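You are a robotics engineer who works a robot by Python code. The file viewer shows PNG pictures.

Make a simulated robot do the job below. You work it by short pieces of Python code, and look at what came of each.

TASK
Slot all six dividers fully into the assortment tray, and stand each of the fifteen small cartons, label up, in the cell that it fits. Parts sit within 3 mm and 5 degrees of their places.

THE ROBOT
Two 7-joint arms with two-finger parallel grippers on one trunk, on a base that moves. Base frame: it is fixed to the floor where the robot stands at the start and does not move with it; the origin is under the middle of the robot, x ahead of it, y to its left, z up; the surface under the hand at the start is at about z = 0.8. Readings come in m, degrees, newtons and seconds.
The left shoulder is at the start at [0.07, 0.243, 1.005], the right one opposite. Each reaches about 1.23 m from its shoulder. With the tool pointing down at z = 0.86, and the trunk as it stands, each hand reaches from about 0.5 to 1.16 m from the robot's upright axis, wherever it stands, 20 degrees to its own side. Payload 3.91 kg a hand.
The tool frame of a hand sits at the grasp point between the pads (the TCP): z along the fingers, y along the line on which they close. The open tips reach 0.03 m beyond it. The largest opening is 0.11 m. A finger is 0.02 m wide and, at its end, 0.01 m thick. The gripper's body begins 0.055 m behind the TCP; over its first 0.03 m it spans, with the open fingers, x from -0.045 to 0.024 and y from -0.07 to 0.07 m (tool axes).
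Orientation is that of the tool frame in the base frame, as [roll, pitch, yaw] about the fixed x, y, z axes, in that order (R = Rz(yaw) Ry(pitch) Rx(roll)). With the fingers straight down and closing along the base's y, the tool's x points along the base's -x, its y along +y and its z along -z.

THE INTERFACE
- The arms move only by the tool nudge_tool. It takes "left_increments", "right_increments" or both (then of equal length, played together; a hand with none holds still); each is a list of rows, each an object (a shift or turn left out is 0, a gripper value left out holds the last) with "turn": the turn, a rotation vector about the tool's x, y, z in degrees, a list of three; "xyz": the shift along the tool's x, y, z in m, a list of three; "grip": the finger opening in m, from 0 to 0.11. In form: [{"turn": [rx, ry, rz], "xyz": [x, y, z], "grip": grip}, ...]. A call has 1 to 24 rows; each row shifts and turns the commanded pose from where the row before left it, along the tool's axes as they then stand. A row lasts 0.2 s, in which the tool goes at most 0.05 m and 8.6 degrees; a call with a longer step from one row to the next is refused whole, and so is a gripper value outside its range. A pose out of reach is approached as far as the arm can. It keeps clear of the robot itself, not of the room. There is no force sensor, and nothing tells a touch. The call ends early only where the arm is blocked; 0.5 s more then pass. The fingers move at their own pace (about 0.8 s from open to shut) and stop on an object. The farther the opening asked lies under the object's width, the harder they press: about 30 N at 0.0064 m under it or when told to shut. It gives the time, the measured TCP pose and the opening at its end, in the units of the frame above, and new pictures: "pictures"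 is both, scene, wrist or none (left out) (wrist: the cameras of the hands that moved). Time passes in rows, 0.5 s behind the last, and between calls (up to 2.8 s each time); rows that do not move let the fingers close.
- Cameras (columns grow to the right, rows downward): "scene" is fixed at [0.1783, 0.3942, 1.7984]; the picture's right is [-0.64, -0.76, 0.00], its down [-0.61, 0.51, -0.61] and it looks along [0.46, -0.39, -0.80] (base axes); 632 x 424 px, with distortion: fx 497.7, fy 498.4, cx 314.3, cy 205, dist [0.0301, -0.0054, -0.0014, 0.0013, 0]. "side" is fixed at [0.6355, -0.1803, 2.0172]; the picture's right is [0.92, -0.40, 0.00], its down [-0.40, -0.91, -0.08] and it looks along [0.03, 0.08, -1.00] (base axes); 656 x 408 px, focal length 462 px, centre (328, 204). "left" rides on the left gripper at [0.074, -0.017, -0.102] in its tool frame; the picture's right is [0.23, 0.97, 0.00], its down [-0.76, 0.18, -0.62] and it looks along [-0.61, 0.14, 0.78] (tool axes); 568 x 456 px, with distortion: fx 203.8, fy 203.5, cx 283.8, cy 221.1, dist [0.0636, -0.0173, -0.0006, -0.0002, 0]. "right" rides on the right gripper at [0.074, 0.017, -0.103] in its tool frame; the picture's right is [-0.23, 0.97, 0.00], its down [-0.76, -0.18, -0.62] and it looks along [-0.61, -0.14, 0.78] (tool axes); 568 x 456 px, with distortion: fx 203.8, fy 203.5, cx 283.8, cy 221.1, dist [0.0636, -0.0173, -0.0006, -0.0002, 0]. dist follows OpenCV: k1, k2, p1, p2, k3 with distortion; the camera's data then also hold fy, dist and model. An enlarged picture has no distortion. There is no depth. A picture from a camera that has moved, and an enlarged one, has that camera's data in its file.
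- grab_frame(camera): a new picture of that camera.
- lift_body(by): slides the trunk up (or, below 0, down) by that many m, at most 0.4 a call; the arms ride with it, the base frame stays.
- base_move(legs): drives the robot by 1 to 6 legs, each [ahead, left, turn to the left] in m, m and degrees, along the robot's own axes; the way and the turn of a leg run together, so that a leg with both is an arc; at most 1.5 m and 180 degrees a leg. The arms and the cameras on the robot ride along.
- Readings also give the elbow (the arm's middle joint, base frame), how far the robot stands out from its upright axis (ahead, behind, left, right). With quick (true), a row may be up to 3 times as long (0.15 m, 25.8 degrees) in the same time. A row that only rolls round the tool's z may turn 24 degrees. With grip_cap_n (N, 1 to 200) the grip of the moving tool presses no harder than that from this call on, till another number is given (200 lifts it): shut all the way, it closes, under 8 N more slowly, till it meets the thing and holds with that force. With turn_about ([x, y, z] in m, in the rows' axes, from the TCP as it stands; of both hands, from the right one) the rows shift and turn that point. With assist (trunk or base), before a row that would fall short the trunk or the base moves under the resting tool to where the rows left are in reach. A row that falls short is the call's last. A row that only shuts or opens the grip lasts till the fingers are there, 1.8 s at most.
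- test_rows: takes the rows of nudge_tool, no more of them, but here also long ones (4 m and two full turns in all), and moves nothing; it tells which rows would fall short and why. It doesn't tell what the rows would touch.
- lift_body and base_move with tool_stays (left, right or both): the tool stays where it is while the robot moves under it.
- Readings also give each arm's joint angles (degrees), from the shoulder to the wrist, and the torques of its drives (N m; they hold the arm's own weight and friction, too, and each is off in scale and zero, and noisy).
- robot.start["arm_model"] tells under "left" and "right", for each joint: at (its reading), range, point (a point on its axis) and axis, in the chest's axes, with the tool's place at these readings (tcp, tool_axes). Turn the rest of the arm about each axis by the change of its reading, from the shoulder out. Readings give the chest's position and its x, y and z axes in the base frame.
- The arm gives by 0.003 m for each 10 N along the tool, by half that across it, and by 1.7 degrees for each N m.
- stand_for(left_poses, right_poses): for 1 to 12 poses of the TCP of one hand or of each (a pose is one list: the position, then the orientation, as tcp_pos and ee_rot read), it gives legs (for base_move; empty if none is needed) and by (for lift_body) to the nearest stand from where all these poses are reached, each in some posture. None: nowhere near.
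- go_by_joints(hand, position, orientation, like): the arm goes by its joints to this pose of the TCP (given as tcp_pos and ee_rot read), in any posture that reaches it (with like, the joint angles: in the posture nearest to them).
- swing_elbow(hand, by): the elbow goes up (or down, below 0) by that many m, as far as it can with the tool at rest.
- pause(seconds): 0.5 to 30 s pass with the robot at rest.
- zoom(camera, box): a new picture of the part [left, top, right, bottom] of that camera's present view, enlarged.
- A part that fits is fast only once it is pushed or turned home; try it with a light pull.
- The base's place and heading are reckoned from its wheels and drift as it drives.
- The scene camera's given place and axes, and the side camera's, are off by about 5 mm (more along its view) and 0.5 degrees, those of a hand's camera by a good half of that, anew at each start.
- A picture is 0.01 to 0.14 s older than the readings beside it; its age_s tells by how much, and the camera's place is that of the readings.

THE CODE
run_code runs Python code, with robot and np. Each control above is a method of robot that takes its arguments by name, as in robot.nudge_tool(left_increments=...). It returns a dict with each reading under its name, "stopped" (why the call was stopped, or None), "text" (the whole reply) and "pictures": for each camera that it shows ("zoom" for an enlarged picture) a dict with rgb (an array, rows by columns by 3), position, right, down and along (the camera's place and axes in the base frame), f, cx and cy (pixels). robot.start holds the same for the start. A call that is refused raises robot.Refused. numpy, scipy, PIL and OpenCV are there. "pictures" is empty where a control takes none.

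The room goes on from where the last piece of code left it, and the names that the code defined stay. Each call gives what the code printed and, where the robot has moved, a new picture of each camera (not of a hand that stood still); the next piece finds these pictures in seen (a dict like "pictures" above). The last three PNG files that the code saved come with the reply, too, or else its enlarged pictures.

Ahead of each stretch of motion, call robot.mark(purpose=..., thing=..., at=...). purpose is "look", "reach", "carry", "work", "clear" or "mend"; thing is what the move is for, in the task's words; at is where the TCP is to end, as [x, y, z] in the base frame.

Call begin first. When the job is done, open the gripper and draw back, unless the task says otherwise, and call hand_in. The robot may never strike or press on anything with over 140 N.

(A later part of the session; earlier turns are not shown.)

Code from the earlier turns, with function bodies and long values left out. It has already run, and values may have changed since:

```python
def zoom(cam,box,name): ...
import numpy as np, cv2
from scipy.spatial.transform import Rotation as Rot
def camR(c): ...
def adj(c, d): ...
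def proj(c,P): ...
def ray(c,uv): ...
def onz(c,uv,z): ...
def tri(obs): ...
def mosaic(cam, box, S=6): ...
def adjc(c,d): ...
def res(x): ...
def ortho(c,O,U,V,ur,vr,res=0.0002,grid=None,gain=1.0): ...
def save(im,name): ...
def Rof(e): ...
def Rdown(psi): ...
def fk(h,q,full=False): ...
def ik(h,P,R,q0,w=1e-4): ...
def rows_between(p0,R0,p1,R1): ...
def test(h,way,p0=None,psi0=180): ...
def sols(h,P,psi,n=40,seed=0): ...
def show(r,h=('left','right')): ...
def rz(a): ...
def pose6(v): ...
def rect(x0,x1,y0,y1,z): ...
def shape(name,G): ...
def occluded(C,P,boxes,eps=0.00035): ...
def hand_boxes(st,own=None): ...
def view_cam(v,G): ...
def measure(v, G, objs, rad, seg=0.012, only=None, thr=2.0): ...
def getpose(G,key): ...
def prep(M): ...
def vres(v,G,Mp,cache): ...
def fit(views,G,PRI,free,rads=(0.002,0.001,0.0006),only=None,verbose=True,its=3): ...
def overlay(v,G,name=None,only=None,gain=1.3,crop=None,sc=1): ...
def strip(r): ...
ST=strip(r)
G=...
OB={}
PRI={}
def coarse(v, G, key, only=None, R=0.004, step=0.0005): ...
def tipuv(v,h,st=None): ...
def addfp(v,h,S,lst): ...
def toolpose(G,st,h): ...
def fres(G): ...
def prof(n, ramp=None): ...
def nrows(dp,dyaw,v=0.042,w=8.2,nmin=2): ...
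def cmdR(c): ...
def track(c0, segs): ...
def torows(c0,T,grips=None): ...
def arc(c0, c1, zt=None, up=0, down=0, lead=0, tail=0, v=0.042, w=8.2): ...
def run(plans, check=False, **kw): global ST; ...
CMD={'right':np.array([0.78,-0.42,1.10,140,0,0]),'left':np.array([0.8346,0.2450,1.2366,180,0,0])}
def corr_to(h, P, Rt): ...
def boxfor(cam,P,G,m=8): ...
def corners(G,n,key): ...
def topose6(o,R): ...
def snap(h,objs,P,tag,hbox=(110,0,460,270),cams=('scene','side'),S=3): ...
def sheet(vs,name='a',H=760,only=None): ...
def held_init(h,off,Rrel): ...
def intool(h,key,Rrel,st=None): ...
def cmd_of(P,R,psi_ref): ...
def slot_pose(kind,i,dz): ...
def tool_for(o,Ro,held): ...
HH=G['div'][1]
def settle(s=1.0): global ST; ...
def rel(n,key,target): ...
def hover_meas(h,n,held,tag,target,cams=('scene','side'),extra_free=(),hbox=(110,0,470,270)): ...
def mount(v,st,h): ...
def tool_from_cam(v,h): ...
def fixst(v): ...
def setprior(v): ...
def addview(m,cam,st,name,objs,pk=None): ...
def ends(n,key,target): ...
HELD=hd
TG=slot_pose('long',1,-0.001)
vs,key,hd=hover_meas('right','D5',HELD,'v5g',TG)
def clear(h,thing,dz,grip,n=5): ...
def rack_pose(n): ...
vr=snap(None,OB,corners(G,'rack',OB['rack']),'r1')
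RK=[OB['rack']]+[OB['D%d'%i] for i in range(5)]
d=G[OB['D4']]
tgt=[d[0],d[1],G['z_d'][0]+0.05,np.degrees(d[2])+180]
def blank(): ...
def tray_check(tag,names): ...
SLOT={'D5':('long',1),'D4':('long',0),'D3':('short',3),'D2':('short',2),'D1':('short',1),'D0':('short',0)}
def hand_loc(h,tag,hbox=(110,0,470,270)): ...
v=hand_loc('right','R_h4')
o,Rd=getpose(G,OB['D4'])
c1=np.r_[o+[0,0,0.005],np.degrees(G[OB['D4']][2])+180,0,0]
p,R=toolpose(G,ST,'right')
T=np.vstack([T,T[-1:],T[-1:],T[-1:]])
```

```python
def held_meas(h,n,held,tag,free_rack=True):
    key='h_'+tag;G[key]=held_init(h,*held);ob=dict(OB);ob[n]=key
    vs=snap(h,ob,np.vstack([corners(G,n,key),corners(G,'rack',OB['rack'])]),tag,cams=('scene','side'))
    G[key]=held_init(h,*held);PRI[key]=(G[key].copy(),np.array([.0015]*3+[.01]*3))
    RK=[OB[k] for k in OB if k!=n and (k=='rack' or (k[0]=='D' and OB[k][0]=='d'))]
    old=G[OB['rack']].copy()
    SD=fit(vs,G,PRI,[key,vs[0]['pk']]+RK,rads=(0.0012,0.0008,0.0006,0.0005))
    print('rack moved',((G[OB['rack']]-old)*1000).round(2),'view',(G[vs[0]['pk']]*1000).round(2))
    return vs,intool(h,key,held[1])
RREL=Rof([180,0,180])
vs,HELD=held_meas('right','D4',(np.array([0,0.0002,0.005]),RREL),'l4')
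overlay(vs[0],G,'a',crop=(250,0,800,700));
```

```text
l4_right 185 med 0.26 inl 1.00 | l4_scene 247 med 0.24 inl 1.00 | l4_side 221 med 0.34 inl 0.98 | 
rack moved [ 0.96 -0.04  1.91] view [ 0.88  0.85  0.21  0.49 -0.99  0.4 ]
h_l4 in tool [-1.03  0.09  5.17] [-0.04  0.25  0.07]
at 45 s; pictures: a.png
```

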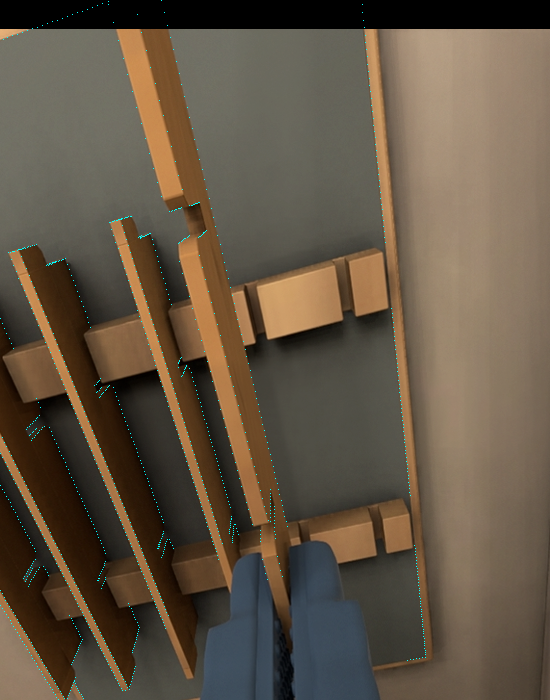

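```python
TG=slot_pose('long',0,HH+0.004)
P,R=tool_for(*TG,HELD);c1=cmd_of(P,R,270)
T=arc(CMD['right'],c1,zt=CMD['right'][2],down=6,tail=0,w=8.4)
rr=torows(CMD['right'],T);t=robot.test_rows(right_increments=rr)['text'];print(len(T),t)
assert 'every row' in t
robot.mark(purpose='carry',thing='long divider',at=list(P-[0,0,0.044]))
run({'right':(T,None)})
vs,key,hd=hover_meas('right','D4',HELD,'v4a',TG);ends('D4',key,TG)
overlay(vs[1],G,'a');
```

```text
24 every row is in reach
t 51.0 right at [0.4658, 0.0582, 0.8998] [-179.9, 0.5, -89.8] open 0.0024 err mm [ 1.  -2.4  1.7] deg [ 0.25 -0.05  0.07] q [ 86.  24. -98. 132.  79. -85.  18.] elbow [ 0.58 -0.43  1.14]
v4a_right 188 med 0.33 inl 0.98 | v4a_scene 266 med 0.43 inl 0.96 | v4a_side 199 med 0.28 inl 0.99 | 
view [-1.14  0.63 -0.39  0.97  1.02  0.25] sd [0.06 0.06 0.29 1.33 3.2  0.55]
true tool - cmd [ 0.39 -1.09  1.56] [ 0.16 -0.07  0.12]
h_v4a in tool [-0.98  0.16  5.28] [ 0.19 -0.19 -0.07]
D4 off target mm [ 0.32 -1.12  1.45] deg [ 0.35 -0.27  0.18]
low- [ 0.86 -0.87  0.77]  low+ [ 0.15 -0.88  2.13]  tab- [ 0.79 -1.    0.74]  tab+ [ 0.04 -1.    2.17]
at 51 s; pictures: scene, right, side, a.png
```

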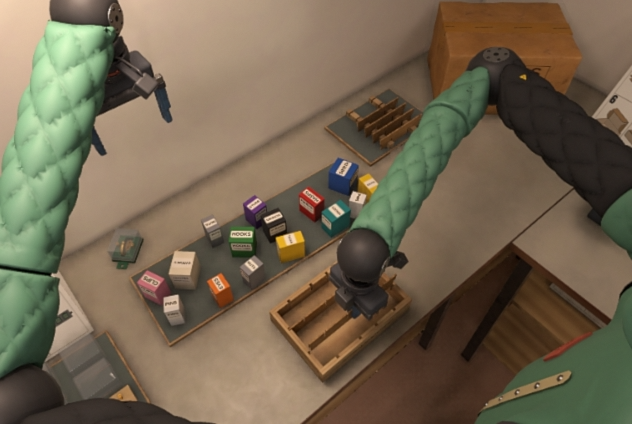

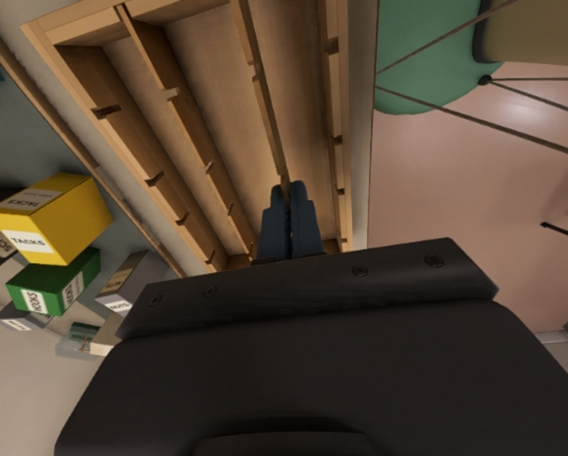

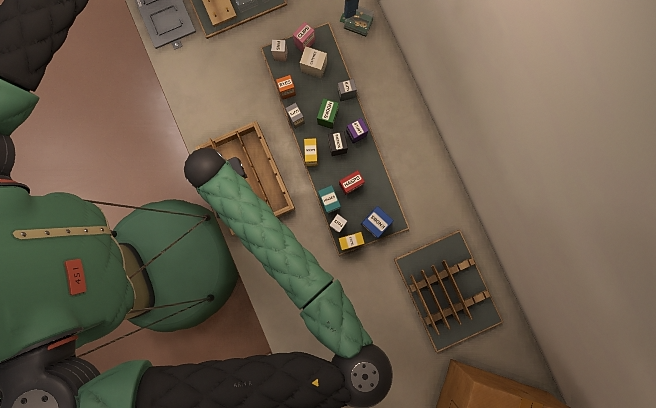

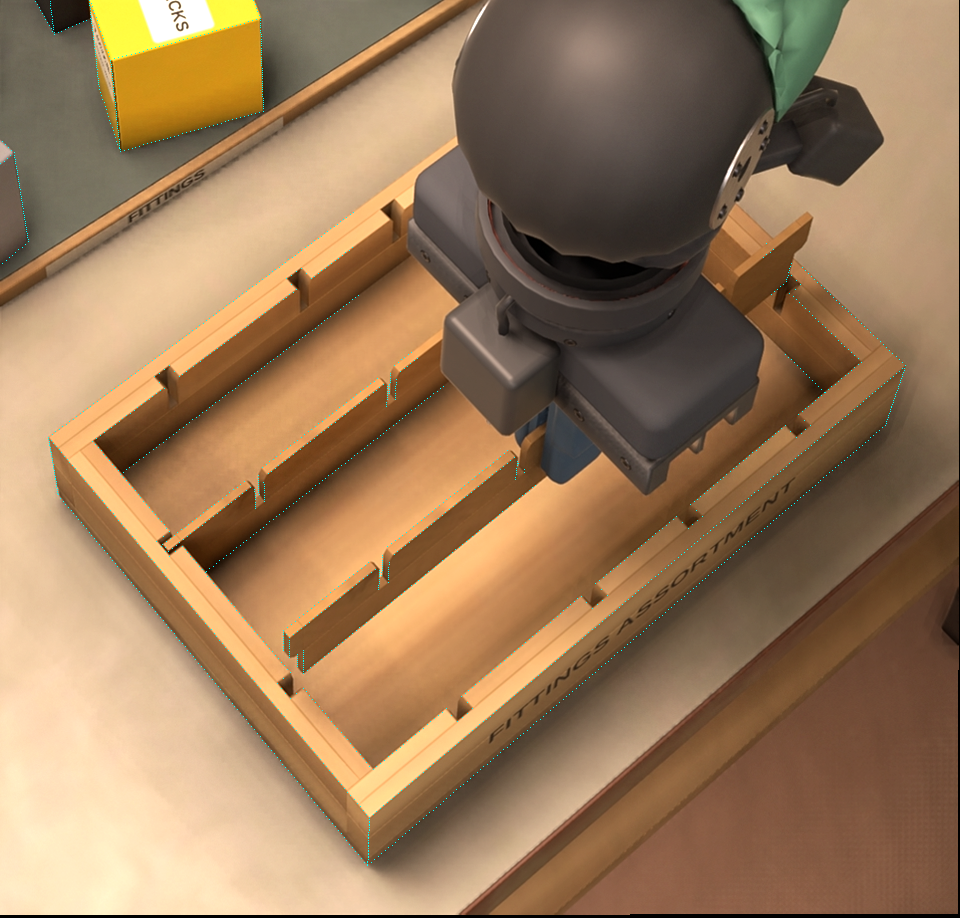

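```python
HELD=hd
def lower(h,c1,slow=0.009,nfast=4,nslow=7):
    d=c1-CMD[h];dz=np.array([0,0,d[2],0,0,0])
    T=track(CMD[h],[(d-dz,0,2),([0,0,d[2]+slow],0,nfast),([0,0,-slow],nfast-2,nslow+1)])
    return T
TG=slot_pose('long',0,0.016)
P,R=tool_for(*TG,HELD);c1=cmd_of(P,R,270)+[0,0.0001,0,-0.15,0,0];print(c1-CMD['right'])
T=lower('right',c1);print((T[:,2]-T[-1,2])*1000)
run({'right':(T,None)})
vs,key,hd=hover_meas('right','D4',HELD,'v4b',TG);ends('D4',key,TG)
overlay(vs[1],G,'a');
```

```text
[ 0.0001  0.0002 -0.0273 -0.2155 -0.0032  0.0034]
[24.6249 18.1529 11.2836  7.5174  6.0349  4.5     2.9651  1.4826  0.3973  0.    ]
t 53.2 right at [0.4642, 0.0603, 0.8716] [179.8, 0.1, -89.8] open 0.0024 err mm [-0.7 -0.5  0.8] deg [0.04 0.05 0.29] q [  84.   23. -100.  131.   77.  -84.   18.] elbow [ 0.58 -0.43  1.12]
v4b_right 142 med 0.30 inl 0.98 | v4b_scene 245 med 0.44 inl 0.97 | v4b_side 201 med 0.28 inl 0.99 | 
view [-1.06  1.46 -0.48  0.52 -0.07  1.11] sd [0.06 0.06 0.29 1.37 3.25 0.6 ]
true tool - cmd [-0.72  0.15  1.14] [-0.03  0.07  0.21]
h_v4b in tool [-0.98  0.13  5.15] [0.02 0.07 0.1 ]
D4 off target mm [-0.7   0.24  1.27] deg [-0.1   0.05 -0.03]
low- [-0.8   0.18  1.45]  low+ [-0.67  0.18  1.08]  tab- [-0.79  0.21  1.46]  tab+ [-0.65  0.21  1.07]
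at 53 s; pictures: scene, right, side, a.png
```

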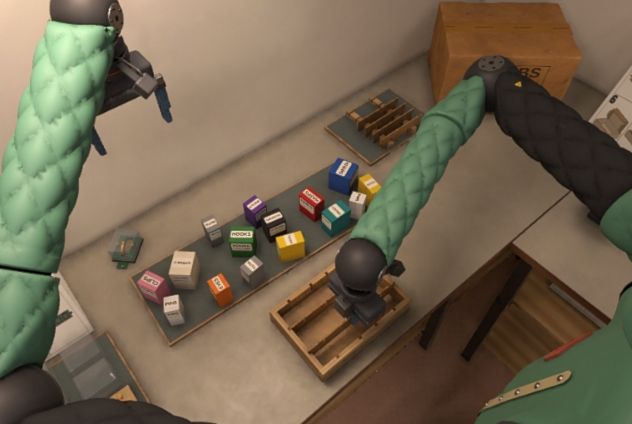

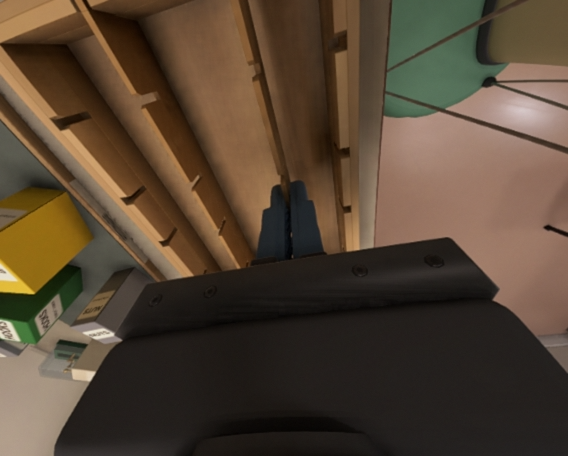

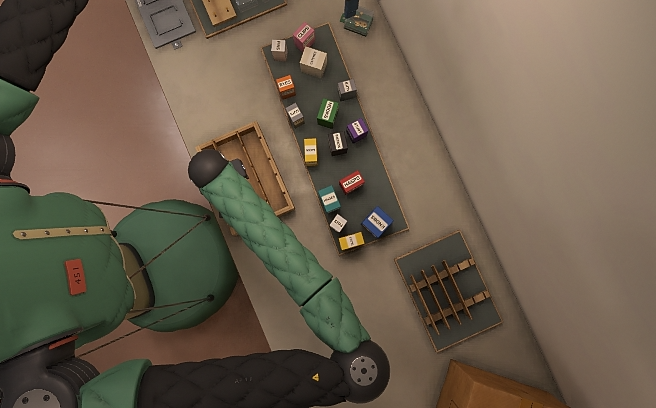

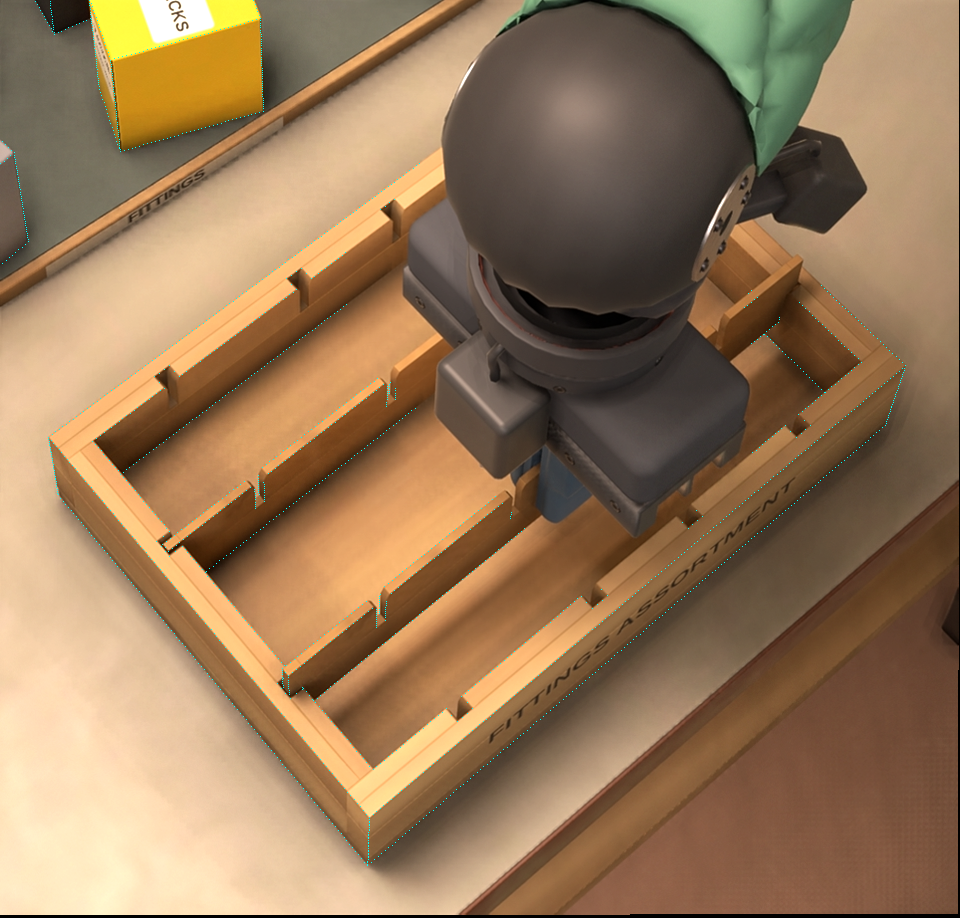

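```python
HELD=hd
T=track(CMD['right'],[([0.0007,-0.0003,0,0],0,2),([0,0,-0.0197,0],0,8)])
robot.mark(purpose='work',thing='long divider',at=list(T[-1][:3]))
run({'right':(T,None)})
TG=slot_pose('long',0,-0.001)
vs,key,hd=hover_meas('right','D4',HELD,'v4c',TG);ends('D4',key,TG)
overlay(vs[1],G,'a');
```

```text
t 54.9 right at [0.4661, 0.0597, 0.8536] [179.9, 0.1, -89.8] open 0.0024 err mm [ 0.5 -0.8  2.5] deg [ 0.04 -0.05  0.29] q [  82.   23. -101.  130.   75.  -84.   18.] elbow [ 0.57 -0.42  1.11]
v4c_right 119 med 0.52 inl 0.95 | v4c_scene 240 med 0.46 inl 0.96 | v4c_side 200 med 0.28 inl 0.99 | 
view [-0.89  0.39  0.27  0.56 -0.23  0.44] sd [0.06 0.06 0.3  1.51 3.31 0.63]
true tool - cmd [-0.23  0.14  3.36] [0.07 0.07 0.28]
h_v4c in tool [-0.93  0.11  5.54] [-0.09 -0.28 -0.08]
D4 off target mm [ 0.52 -0.11  0.41] deg [0.28 0.14 0.11]
low- [ 0.63  0.09 -0.15]  low+ [0.2  0.08 0.96]  tab- [ 0.7  -0.01 -0.17]  tab+ [ 0.24 -0.02  0.99]
at 55 s; pictures: scene, right, side, a.png
```

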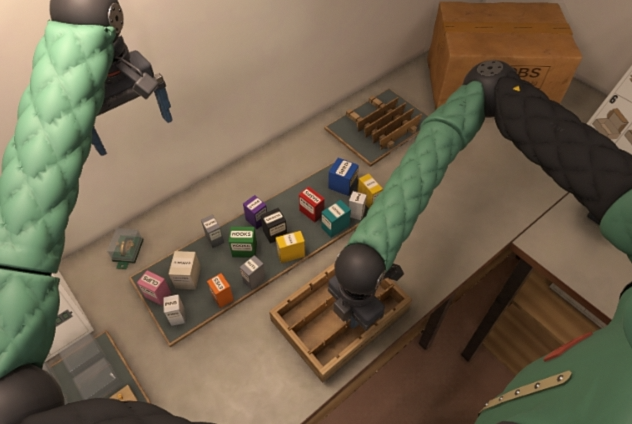

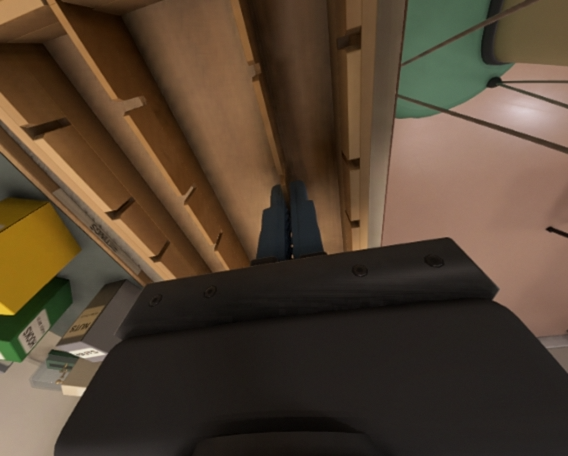

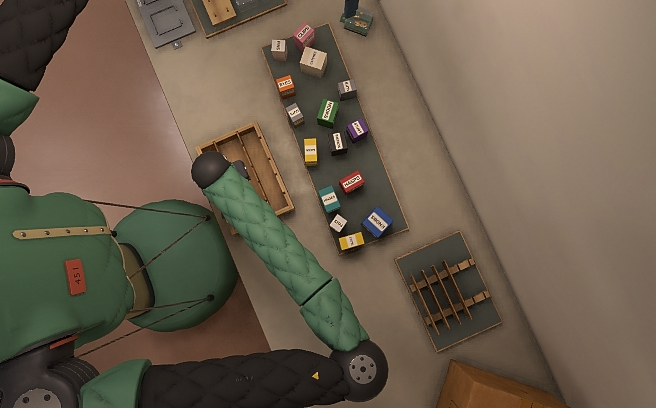

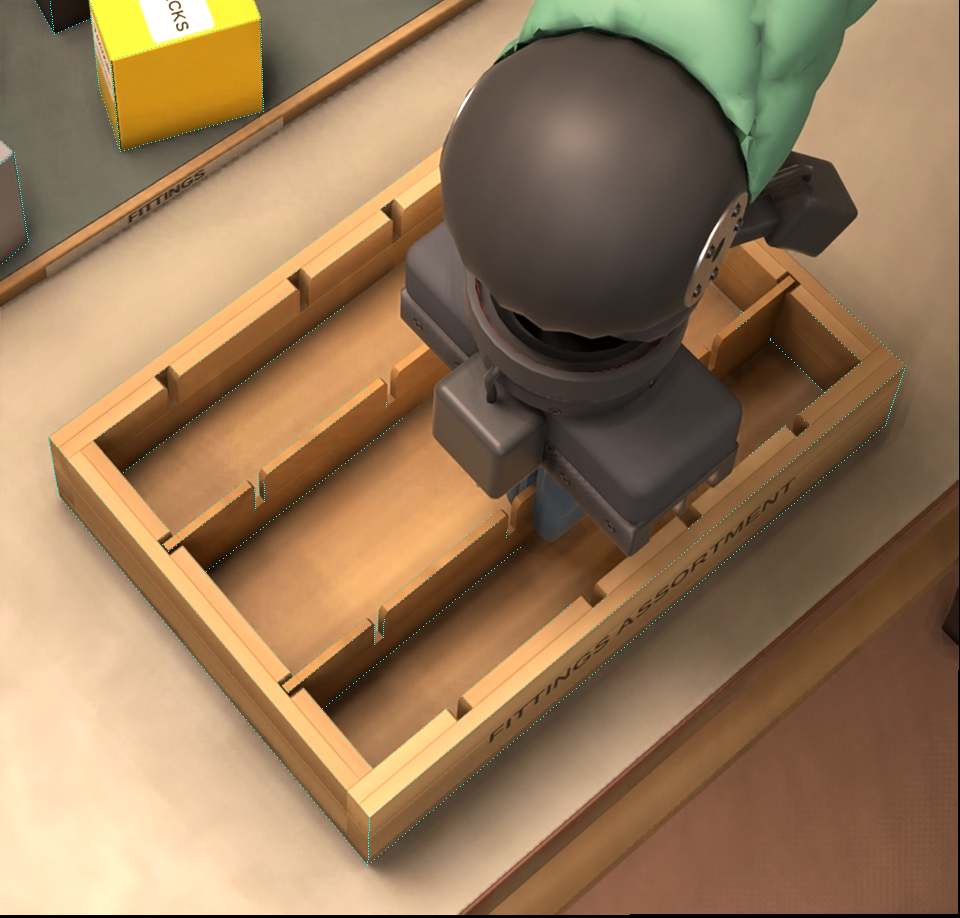

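```python
G['s4']=G[key].copy();OB['D4']='s4'
SLOT.update({'D3':('short',0),'D2':('short',1),'D0':('short',2),'D1':('short',3)})
def checked(h,T,g=None):
    t=robot.test_rows(**{h+'_increments':torows(CMD[h],T,g)})['text']
    assert 'every row' in t and len(T)<=24,(t,len(T))
    return run({h:(T,g)})
def pick_short(n):
    clear('right','divider',0.045,0.016,n=3)
    o,Rd=getpose(G,OB[n]);yw=np.degrees(G[OB[n]][2]);psi=yw+180*round((270-yw)/180)
    c1=np.r_[o+[-0.0008,0,0.005],psi,0,0]
    T=arc(CMD['right'],c1,zt=0.945,up=3,down=7,lead=0,tail=4,v=0.046);T=np.vstack([T,T[-1:],T[-1:]])
    robot.mark(purpose='reach',thing='short divider',at=list(c1[:3]))
    checked('right',T,{len(T)-1:0.0})
    return (np.array([0,0.0001,0.005]),Rdown(psi).T@Rd)
def carry_short(n,held):
    TG=slot_pose(*SLOT[n],HH+0.004);P,R=tool_for(*TG,held);c1=cmd_of(P,R,270)
    T=arc(CMD['right'],c1,zt=0.955,up=5,down=6,lead=3,tail=2,v=0.046)
    robot.mark(purpose='carry',thing='short divider',at=list(P-[0,0,0.044]))
    checked('right',T);return TG
HELD=pick_short('D3')
print(ST['right_opening'])
vt=tray_check('t2',['D5','D4']);blank()
```

```text
t 56.4 right at [0.4664, 0.0588, 0.8974] [179.8, 0.1, -89.8] open 0.0164 err mm [ 0.8 -1.7  1.3] deg [0.04 0.05 0.29] q [ 85.  24. -98. 131.  79. -85.  18.] elbow [ 0.58 -0.43  1.14]
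t 62.1 right at [0.8795, -0.4146, 0.8582] [179.8, 0.2, -89.4] open 0.0023 err mm [ 0.5 -0.7  0.1] deg [0.2  0.2  0.32] q [ 83.  52. -95.  83.  87. -79. -59.] elbow [ 0.43 -0.64  1.15]
0.0023
t2_scene 403 med 0.30 inl 0.98 | t2_side 371 med 0.26 inl 0.99 | 
tray [500.8   61.7    1.22] moved [ 0.01 -0.03  0.1 ]
D5 off target mm [ 0.09 -0.24  0.76] deg [0.01 0.07 0.12]
D4 off target mm [ 0.31 -0.09  0.92] deg [0.02 0.04 0.04]
at 62 s; pictures: scene, right, side, a.png
```

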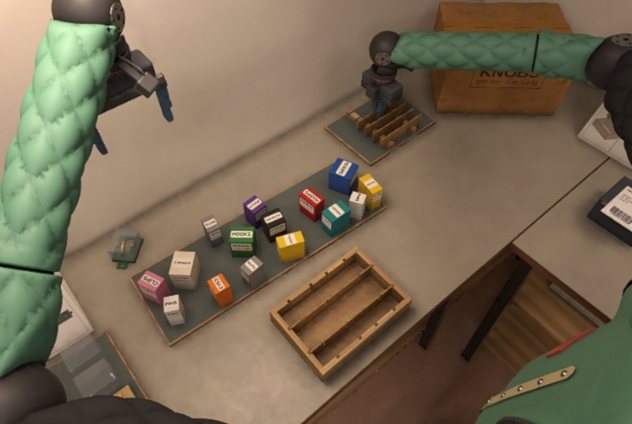

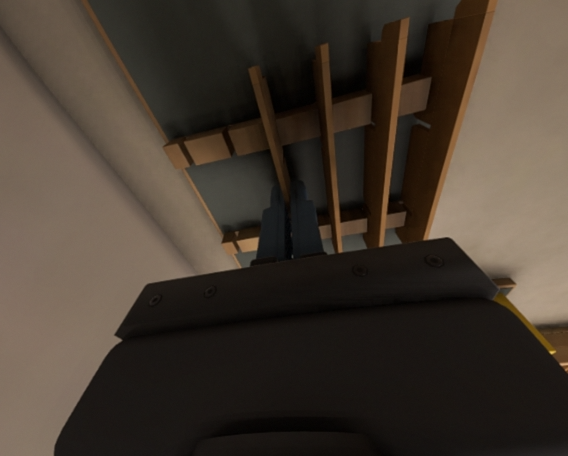

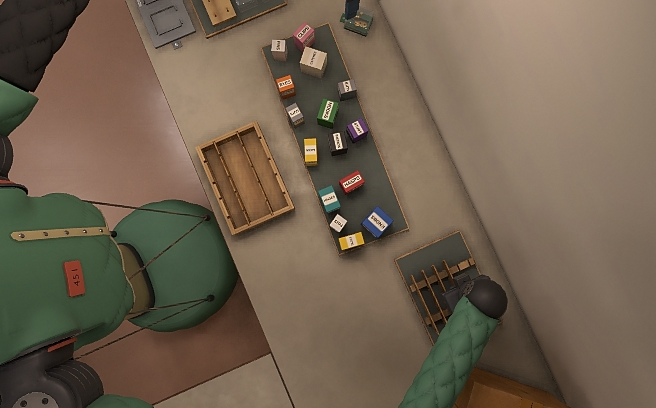

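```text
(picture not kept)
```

```python
TG=carry_short('D3',HELD)
vs,key,hd=hover_meas('right','D3',HELD,'v3a',TG);ends('D3',key,TG)
sheet(vs[:2],H=700)
```

```text
t 67.0 right at [0.5003, -0.0186, 0.8994] [-179.9, -0.1, 0.2] open 0.0023 err mm [-0.6 -2.3  1.5] deg [ 0.1  -0.1   0.13] q [ 86.  34. -97. 133.  80. -85. -80.] elbow [ 0.54 -0.52  1.14]
v3a_right 204 med 0.34 inl 0.94 | v3a_scene 362 med 0.37 inl 0.98 | v3a_side 230 med 0.32 inl 0.99 | 
view [ 0.23  0.42 -0.63  0.52  0.94  1.38] sd [0.06 0.07 0.21 1.77 2.82 1.08]
true tool - cmd [-0.88 -1.31  1.53] [ 0.09 -0.12  0.11]
h_v3a in tool [-1.04  0.18  4.44] [ 0.03  0.12 -0.14]
D3 off target mm [-1.91 -1.39  2.09] deg [ 0.12 -0.24  0.25]
low- [-1.74 -1.62  1.78]  low+ [-1.75 -0.99  2.4 ]  tab- [-1.83 -1.69  1.75]  tab+ [-1.83 -1.    2.43]
at 67 s; pictures: scene, right, side, a.png
```

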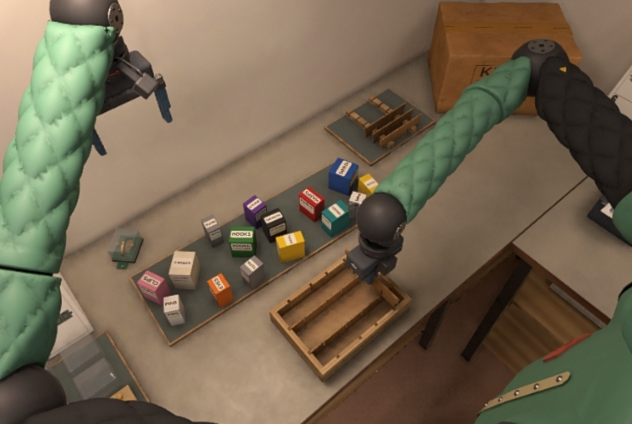

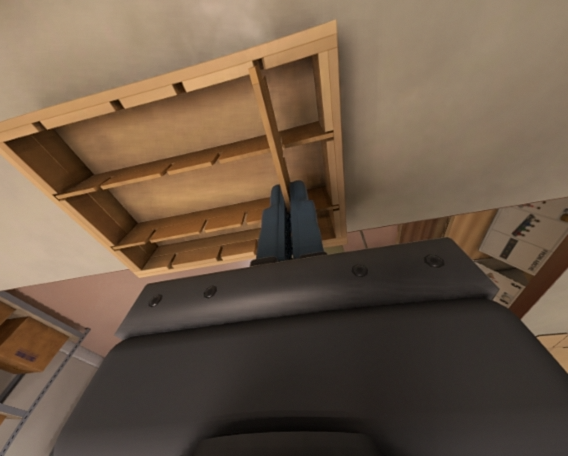

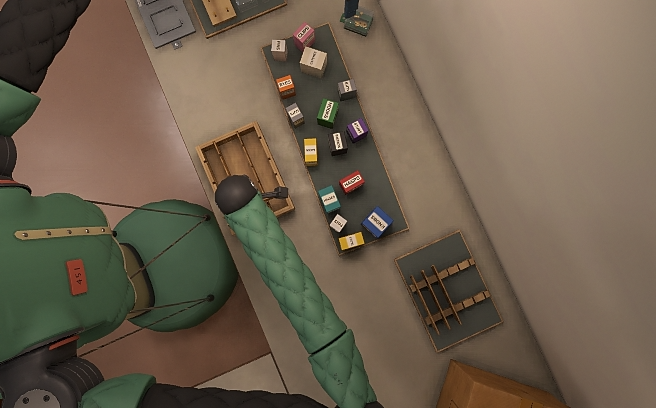

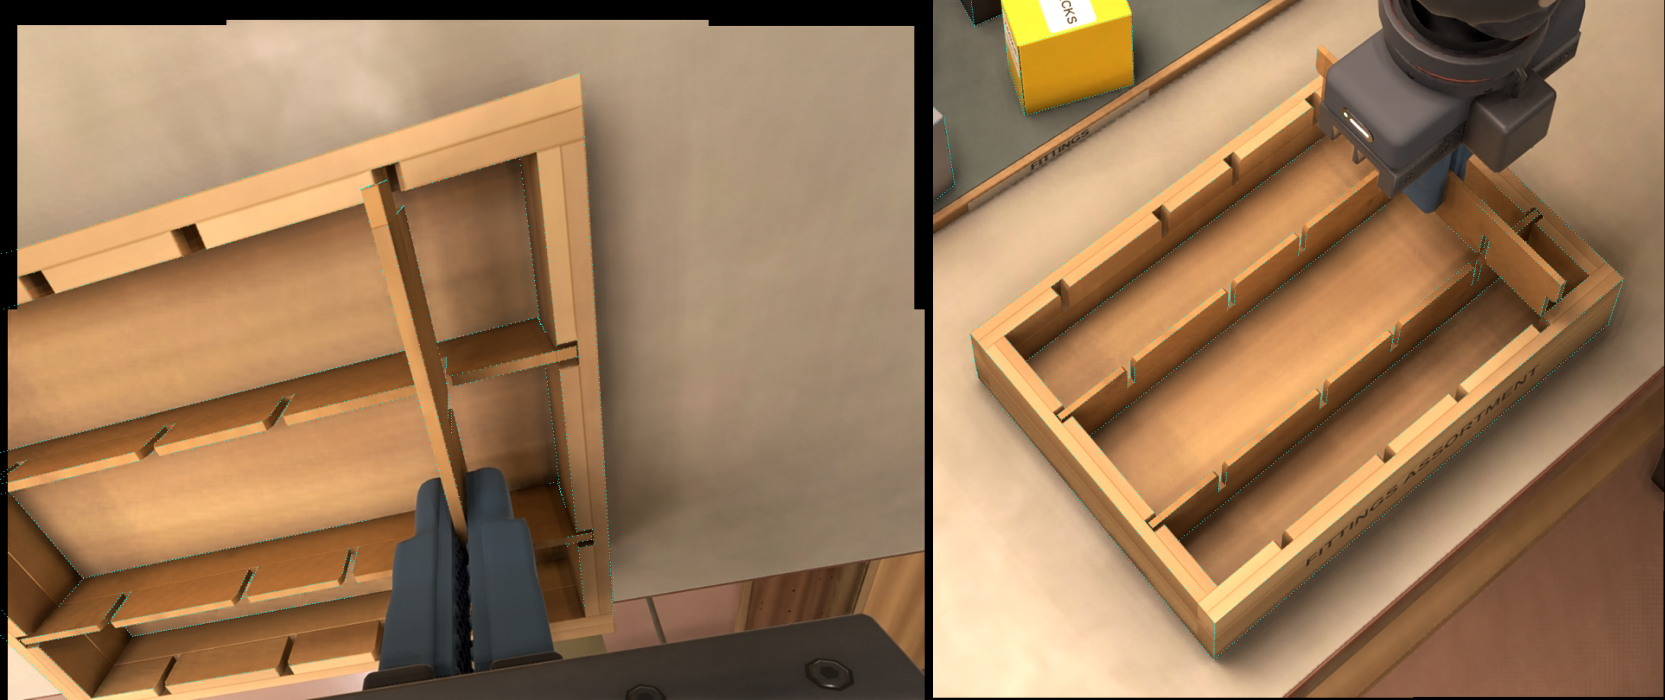

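```python
settle(1.0)
vs,key,hd=hover_meas('right','D3',hd,'v3a2',TG);ends('D3',key,TG);blank()
```

```text
t 68.0 right err mm [-0.7 -2.2  1.5] deg [ 0.1  -0.1   0.13]
t 68.0 left err mm [-0.1  1.1 -0.8] deg [-0.   0.1  0. ]
v3a2_right 205 med 0.37 inl 0.95 | v3a2_scene 361 med 0.37 inl 0.98 | v3a2_side 231 med 0.31 inl 0.97 | 
view [ 0.47  0.42 -0.55  0.56  0.68  1.35] sd [0.06 0.06 0.21 1.76 2.81 1.07]
true tool - cmd [-0.97 -1.33  1.51] [ 0.09 -0.11  0.13]
h_v3a2 in tool [-1.11  0.19  4.23] [0.02 0.08 0.02]
D3 off target mm [-2.07 -1.42  2.28] deg [ 0.13 -0.32  0.25]
low- [-1.85 -1.65  1.88]  low+ [-1.85 -1.01  2.69]  tab- [-1.96 -1.72  1.84]  tab+ [-1.97 -1.03  2.72]
at 68 s; pictures: scene, side, a.png
```

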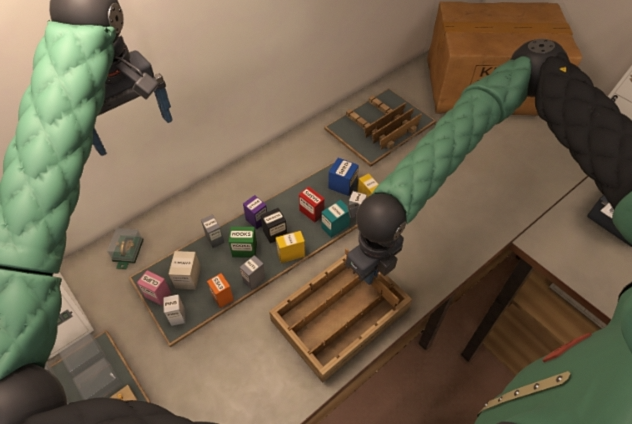

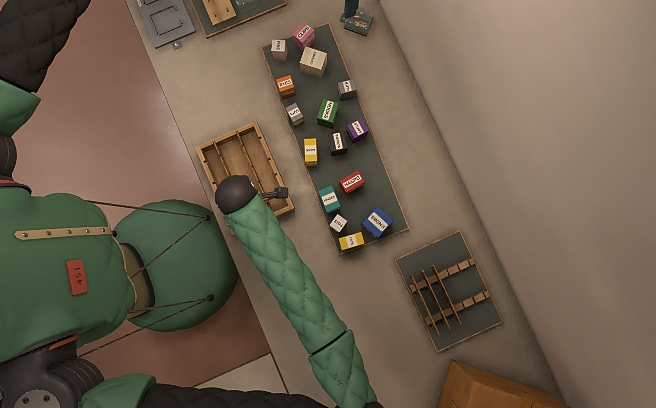

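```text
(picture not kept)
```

```python
HELD=(np.array([-0.00107,0.00018,0.0044]),Rot.from_rotvec(np.radians([0,0.15,-0.08])).as_matrix()@Rof([180,0,0]))
TG=slot_pose(*SLOT['D3'],0.0225)
P,R=tool_for(*TG,HELD);OFF=np.array([0.0009,0.0002,-0.001,-0.15,0,0]);c1=cmd_of(P,R,360)+OFF
d=c1-CMD['right'];print(d);dz=np.array([0,0,d[2],0,0,0])
run({'right':(track(CMD['right'],[(d-dz,0,2),(dz,0,6)]),None)})
vs,key,hd=hover_meas('right','D3',HELD,'v3b',TG);ends('D3',key,TG);blank()
```

```text
[ 0.002   0.0003 -0.0225 -0.23   -0.      0.0026]
t 69.6 right at [0.5033, -0.0163, 0.8762] [-179.9, -0.1, 0.2] open 0.0023 err mm [ 0.4 -0.3  0.8] deg [ 0.1  -0.25  0.36] q [ 84.  34. -99. 132.  77. -84. -81.] elbow [ 0.54 -0.51  1.13]
v3b_right 175 med 0.37 inl 0.94 | v3b_scene 351 med 0.38 inl 0.99 | v3b_side 246 med 0.31 inl 0.98 | 
view [ 1.22  1.07 -0.25 -0.09 -0.6   0.6 ] sd [0.06 0.07 0.23 2.11 3.43 1.26]
true tool - cmd [ 0.01 -0.73  1.5 ] [ 0.1  -0.28  0.37]
h_v3b in tool [-1.03  0.16  4.24] [ 0.03 -0.13 -0.03]
D3 off target mm [ 0.96 -0.51  0.65] deg [ 0.13 -0.14  0.25]
low- [ 1.06 -0.74  0.46]  low+ [ 1.06 -0.09  0.83]  tab- [ 1.01 -0.81  0.45]  tab+ [ 1.01 -0.12  0.85]
at 70 s; pictures: scene, right, side, a.png
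```

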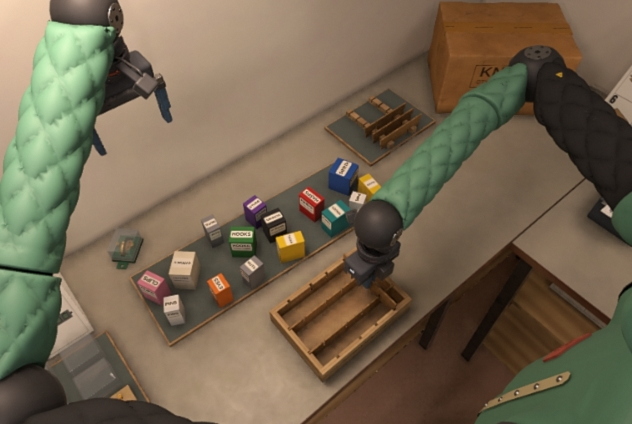

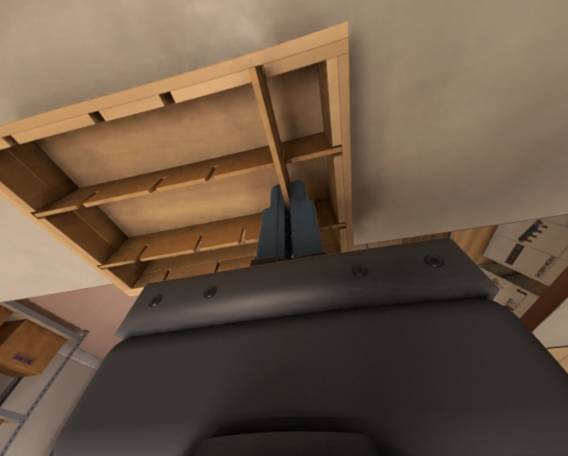

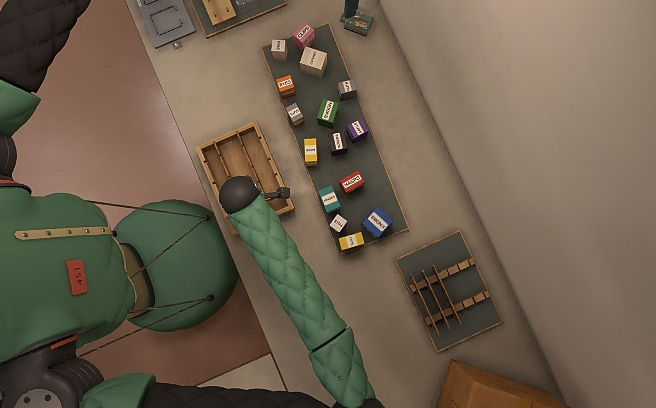

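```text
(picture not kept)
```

```python
HELD=hd
T=track(CMD['right'],[([-0.0009,0.0003,0,-0.22],0,1),([0,0,-0.0085],0,7)])
run({'right':(T,None)})
TG=slot_pose(*SLOT['D3'],0.0146)
vs,key,hd=hover_meas('right','D3',HELD,'v3c',TG);ends('D3',key,TG);sheet(vs[:2],H=600)
```

```text
t 71.4 right at [0.5026, -0.0171, 0.8667] [-180.0, 0.0, -0.3] open 0.0023 err mm [ 0.6 -1.4 -0.2] deg [ 0.   -0.15  0.08] q [ 83.  34. -99. 132.  77. -84. -80.] elbow [ 0.54 -0.51  1.12]
v3c_right 160 med 0.54 inl 0.90 | v3c_scene 336 med 0.55 inl 0.85 | v3c_side 247 med 0.33 inl 0.83 | 
view [-0.    2.9   0.06  0.43 -0.65  0.4 ] sd [0.08 0.07 0.28 2.07 3.24 1.43]
true tool - cmd [-0.45 -0.44  1.05] [0.09 0.01 0.11]
h_v3c in tool [-1.07  0.22  3.67] [ 0.08  0.36 -0.02]
D3 off target mm [-0.44  0.02  0.18] deg [ 0.2  -0.21 -0.22]
low- [-0.3   0.44 -0.1 ]  low+ [-0.3  -0.12  0.45]  tab- [-0.37  0.39 -0.12]  tab+ [-0.37 -0.21  0.47]
at 71 s; pictures: scene, right, side, a.png
```

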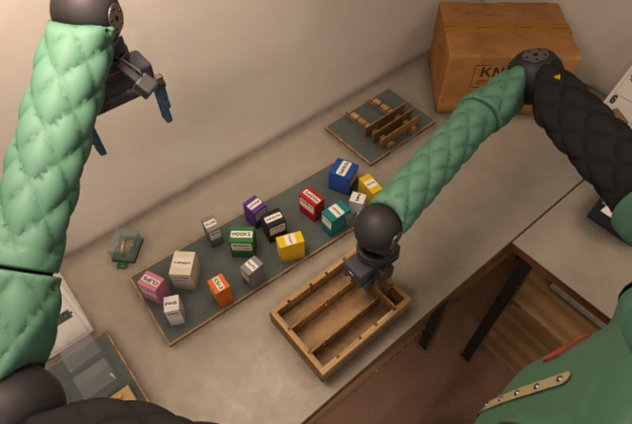

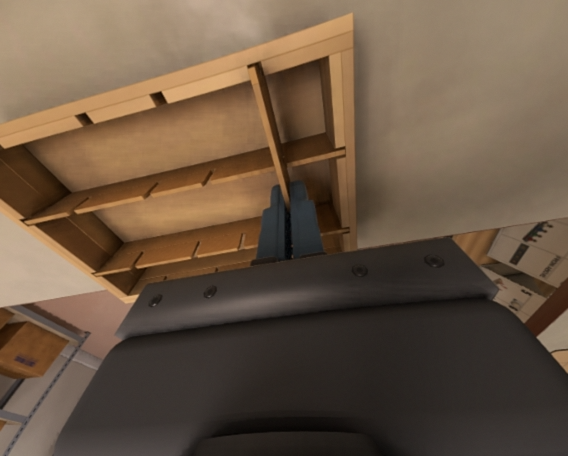

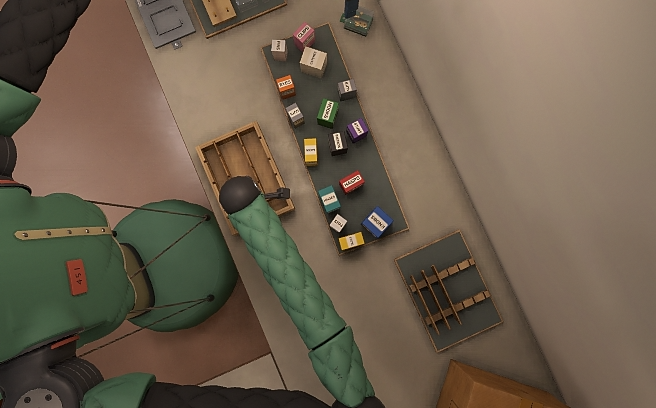

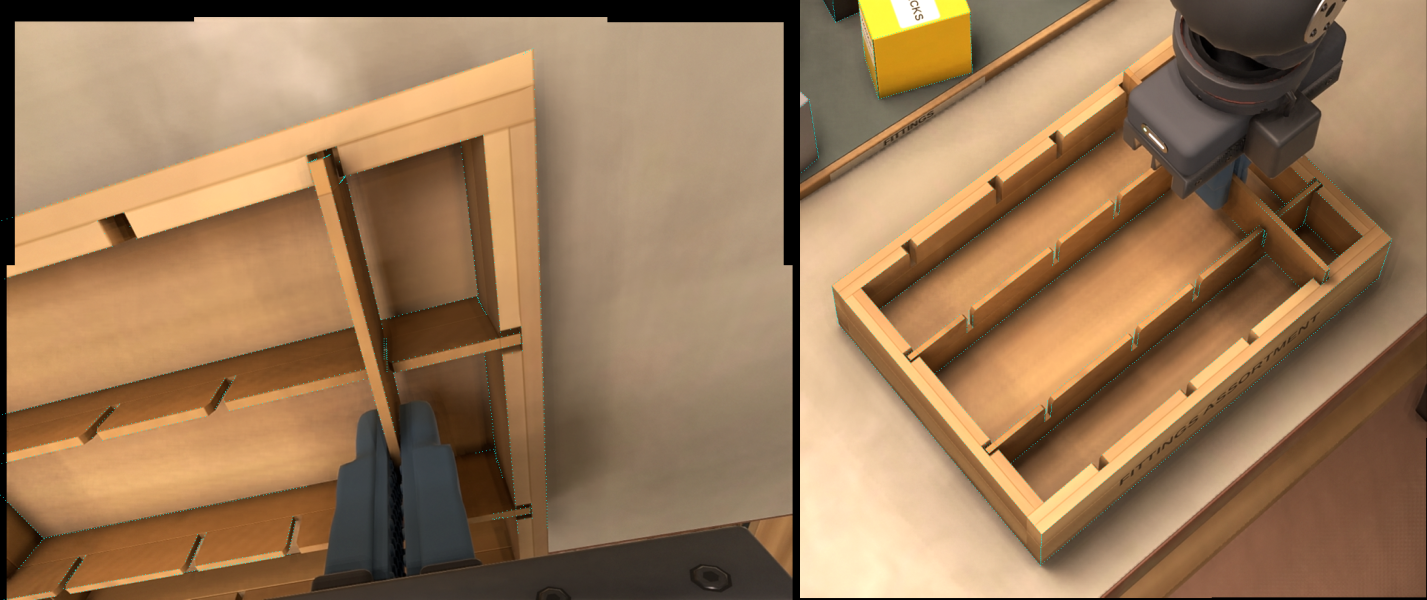

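```python
def seated(): return [OB[n] for n in OB if n[0]=='D' and OB[n][0]=='s']
def refit(vs,key,n,held,dz):
    old=G[OB['tray']].copy();ks=[k for k in seated() if k!=key]
    for k in ks: PRI[k]=(G[k].copy(),np.array([.0007,.0007,.0002,.005,.002,.005]))
    fit(vs,G,PRI,[key,vs[0]['pk'],OB['tray']]+ks,rads=(0.001,0.0007,0.0005))
    print('tray moved',((G[OB['tray']]-old)*1000).round(2))
    TG=slot_pose(*SLOT[n],dz);hd=intool(vs[0]['cam'],key,held[1]);rel(n,key,TG);ends(n,key,TG);return hd
hd=refit(vs,key,'D3',HELD,0.0146)
for n in('D5','D4'):rel(n,OB[n],slot_pose(*SLOT[n],-0.001))
blank()
```

```text
v3c_right 162 med 0.27 inl 0.96 | v3c_scene 343 med 0.38 inl 0.98 | v3c_side 245 med 0.29 inl 0.98 | 
tray moved [-0.01 -0.02 -0.07]
h_v3c in tool [-1.05  0.17  3.97] [ 0.07  0.24 -0.01]
D3 off target mm [-0.49  0.09  0.22] deg [ 0.16 -0.22 -0.19]
low- [-0.34  0.44 -0.05]  low+ [-0.34 -0.04  0.5 ]  tab- [-0.42  0.4  -0.07]  tab+ [-0.42 -0.12  0.52]  
D5 off target mm [-0.32 -0.45  0.71] deg [ 0.01 -0.48  0.12]
D4 off target mm [-0.23 -0.18  0.81] deg [ 0.03 -0.78  0.04]
at 71 s; pictures: a.png
```

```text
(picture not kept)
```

```python
def seat(n,hd,key,dxy,tag):
    global vs
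    o,R=getpose(G,key);top=o[2]-G['z_t'][0]
    T=track(CMD['right'],[(dxy,0,2),([0,0,-(top+0.0002+0.0022),0],0,7)])
    robot.mark(purpose='work',thing='short divider',at=list(T[-1][:3]))
    run({'right':(T,None)})
    vs,key,hd=hover_meas('right',n,hd,tag,slot_pose(*SLOT[n],-0.001));refit(vs,key,n,hd,-0.001)
    G['s'+n]=G[key].copy();OB[n]='s'+n
seat('D3',hd,key,[0.0004,-0.0001,0,0.05],'v3d');sheet(vs[:2],H=600)
```

```text
t 73.0 right at [0.5021, -0.0174, 0.8523] [179.9, 0.2, -0.1] open 0.0023 err mm [-0.3 -1.6  2.7] deg [-0.1   0.05  0.23] q [  82.   34. -100.  131.   75.  -84.  -81.] elbow [ 0.53 -0.51  1.11]
v3d_right 121 med 0.53 inl 0.94 | v3d_scene 345 med 0.61 inl 0.92 | v3d_side 249 med 0.42 inl 0.91 | 
view [ 0.57 -1.43  0.06  0.35 -0.11  0.54] sd [0.12 0.07 0.39 2.27 4.9  1.87]
true tool - cmd [-0.72 -0.49  3.48] [-0.   -0.09  0.11]
h_v3d in tool [-1.36  0.18  4.23] [ 0.16 -0.01 -0.09]
D3 off target mm [-0.59 -0.07  0.42] deg [ 0.26 -0.19 -0.07]
v3d_right 124 med 0.27 inl 0.97 | v3d_scene 346 med 0.38 inl 0.99 | v3d_side 247 med 0.31 inl 0.98 | 
tray moved [-0.01 -0.   -0.07]
h_v3d in tool [-1.12  0.14  3.88] [ 0.01 -0.23  0.1 ]
D3 off target mm [-0.33  0.    0.74] deg [ 0.27  0.16 -0.21]
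low- [-0.45  0.46  0.95]  low+ [-0.45 -0.08  0.53]  tab- [-0.39  0.38  0.97]  tab+ [-0.39 -0.2   0.51]
at 73 s; pictures: scene, right, side, a.png
```

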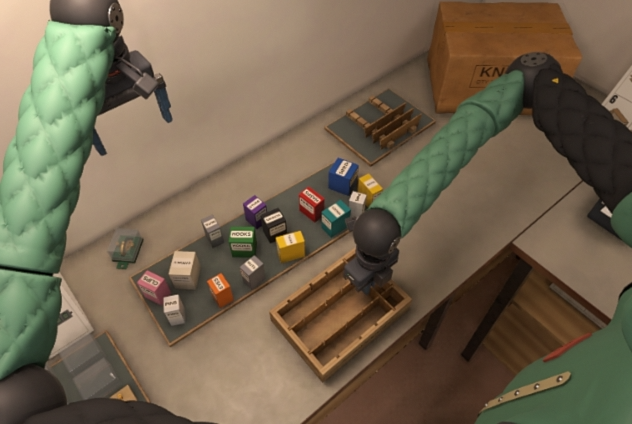

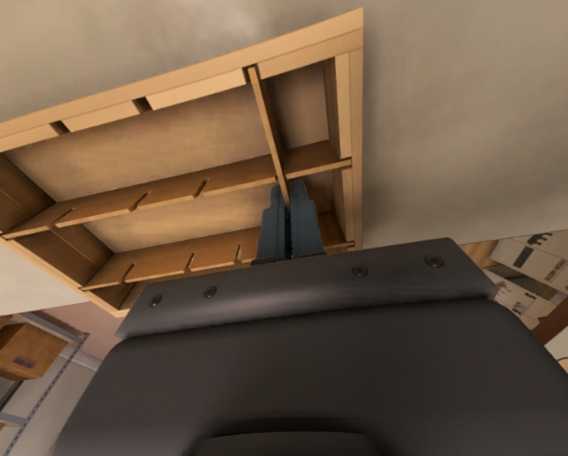

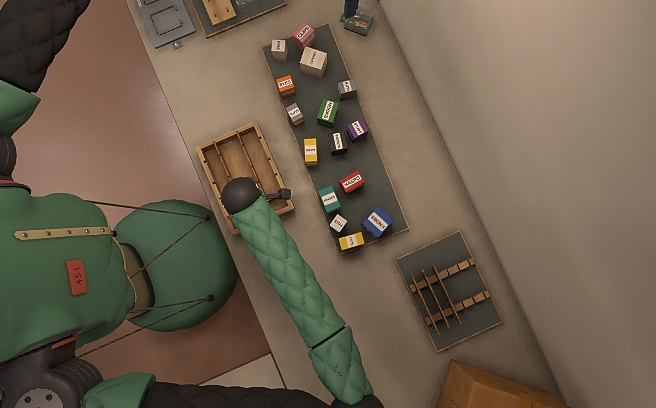

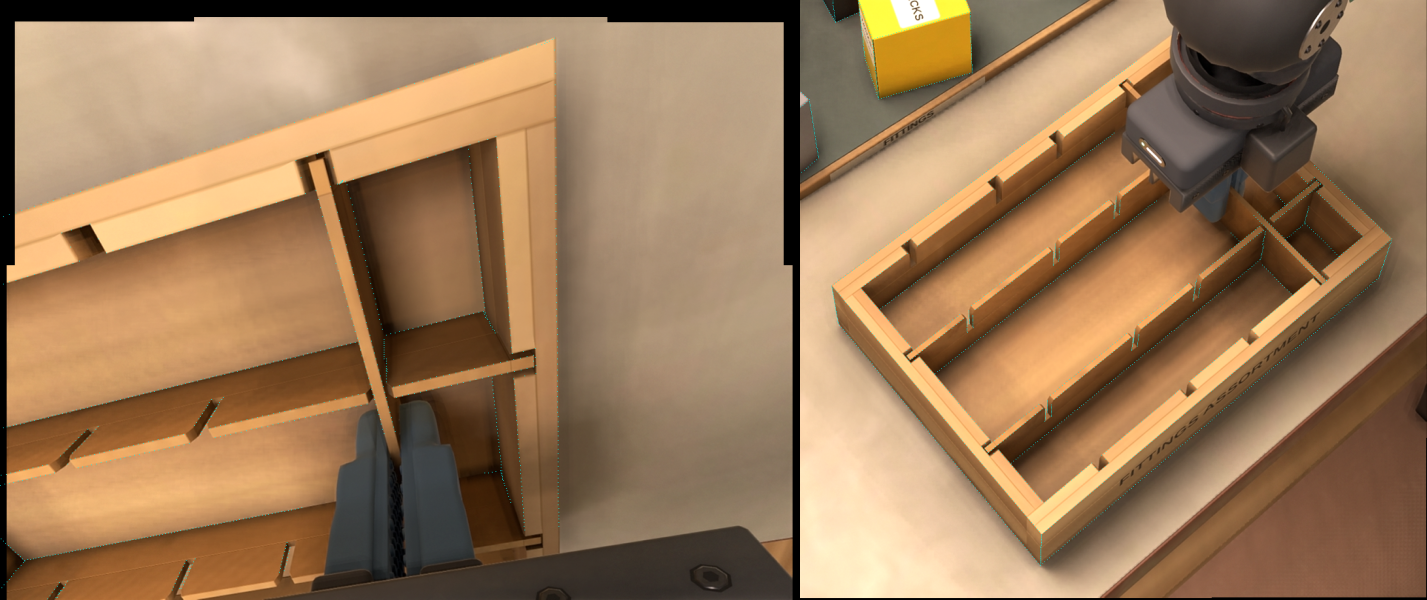

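```python
def rack_update(tag):
    vr=snap(None,OB,corners(G,'rack',OB['rack']),tag)
    RK=[OB['rack']]+[OB[n] for n in OB if n[0]=='D' and OB[n][0]=='d'];old=G[OB['rack']].copy()
    fit(vr,G,PRI,RK,rads=(0.0015,0.0008,0.0005));print('rack moved',((G[OB['rack']]-old)*1000).round(2))
rack_update('r2')
HELD=pick_short('D2');HELD=(HELD[0]+[-0.0007,0,-0.0005],HELD[1])
assert 0.001<ST['right_opening']<0.004
TG=carry_short('D2',HELD)
vs,key,hd=hover_meas('right','D2',HELD,'v2a',TG);hd=refit(vs,key,'D2',hd,HH+0.004)
sheet(vs[:2],H=500)
```

```text
r2_scene 165 med 0.23 inl 1.00 | r2_side 160 med 0.24 inl 0.99 | 
rack moved [0.1  0.04 4.81]
t 74.4 right at [0.5026, -0.0167, 0.8952] [179.8, 0.2, -0.1] open 0.0162 err mm [ 0.2 -0.9  0.6] deg [-0.2   0.05  0.23] q [ 85.  34. -97. 133.  80. -86. -80.] elbow [ 0.54 -0.52  1.14]
t 79.4 right at [0.8506, -0.4122, 0.858] [180.0, 0.1, -89.3] open 0.0022 err mm [ 1.5  1.9 -0.1] deg [0.1  0.   0.13] q [ 84.  54. -94.  88.  86. -80. -56.] elbow [ 0.41 -0.66  1.14]
t 84.6 right at [0.5004, 0.0364, 0.898] [-179.8, 0.2, 0.0] open 0.0022 err mm [-1.1  0.7  0.6] deg [ 0.2   0.2  -0.06] q [ 84.  28. -97. 130.  80. -86. -77.] elbow [ 0.57 -0.46  1.14]
v2a_right 262 med 0.32 inl 0.94 | v2a_scene 335 med 0.41 inl 0.96 | v2a_side 187 med 0.31 inl 0.99 | 
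view [ 1.19  1.91 -0.76 -0.31 -0.31  1.86] sd [0.06 0.06 0.22 1.73 2.79 1.03]
true tool - cmd [-1.25  0.68  1.7 ] [0.19 0.34 0.  ]
h_v2a in tool [-0.04  0.23  4.39] [ 0.01  0.02 -0.15]
D2 off target mm [-0.62  0.56  1.81] deg [0.2  0.32 0.15]
v2a_right 262 med 0.27 inl 0.95 | v2a_scene 335 med 0.38 inl 0.96 | v2a_side 187 med 0.28 inl 0.99 | 
tray moved [ 0.02 -0.01  0.12]
h_v2a in tool [-0.03  0.22  4.47] [-0.01 -0.03 -0.  ]
D2 off target mm [-0.61  0.55  1.71] deg [0.19 0.33 0.15]
low- [-0.84  0.49  2.14]  low+ [-0.84  0.89  1.29]  tab- [-0.72  0.4   2.17]  tab+ [-0.72  0.83  1.25]
at 85 s; pictures: scene, right, side, a.png
```

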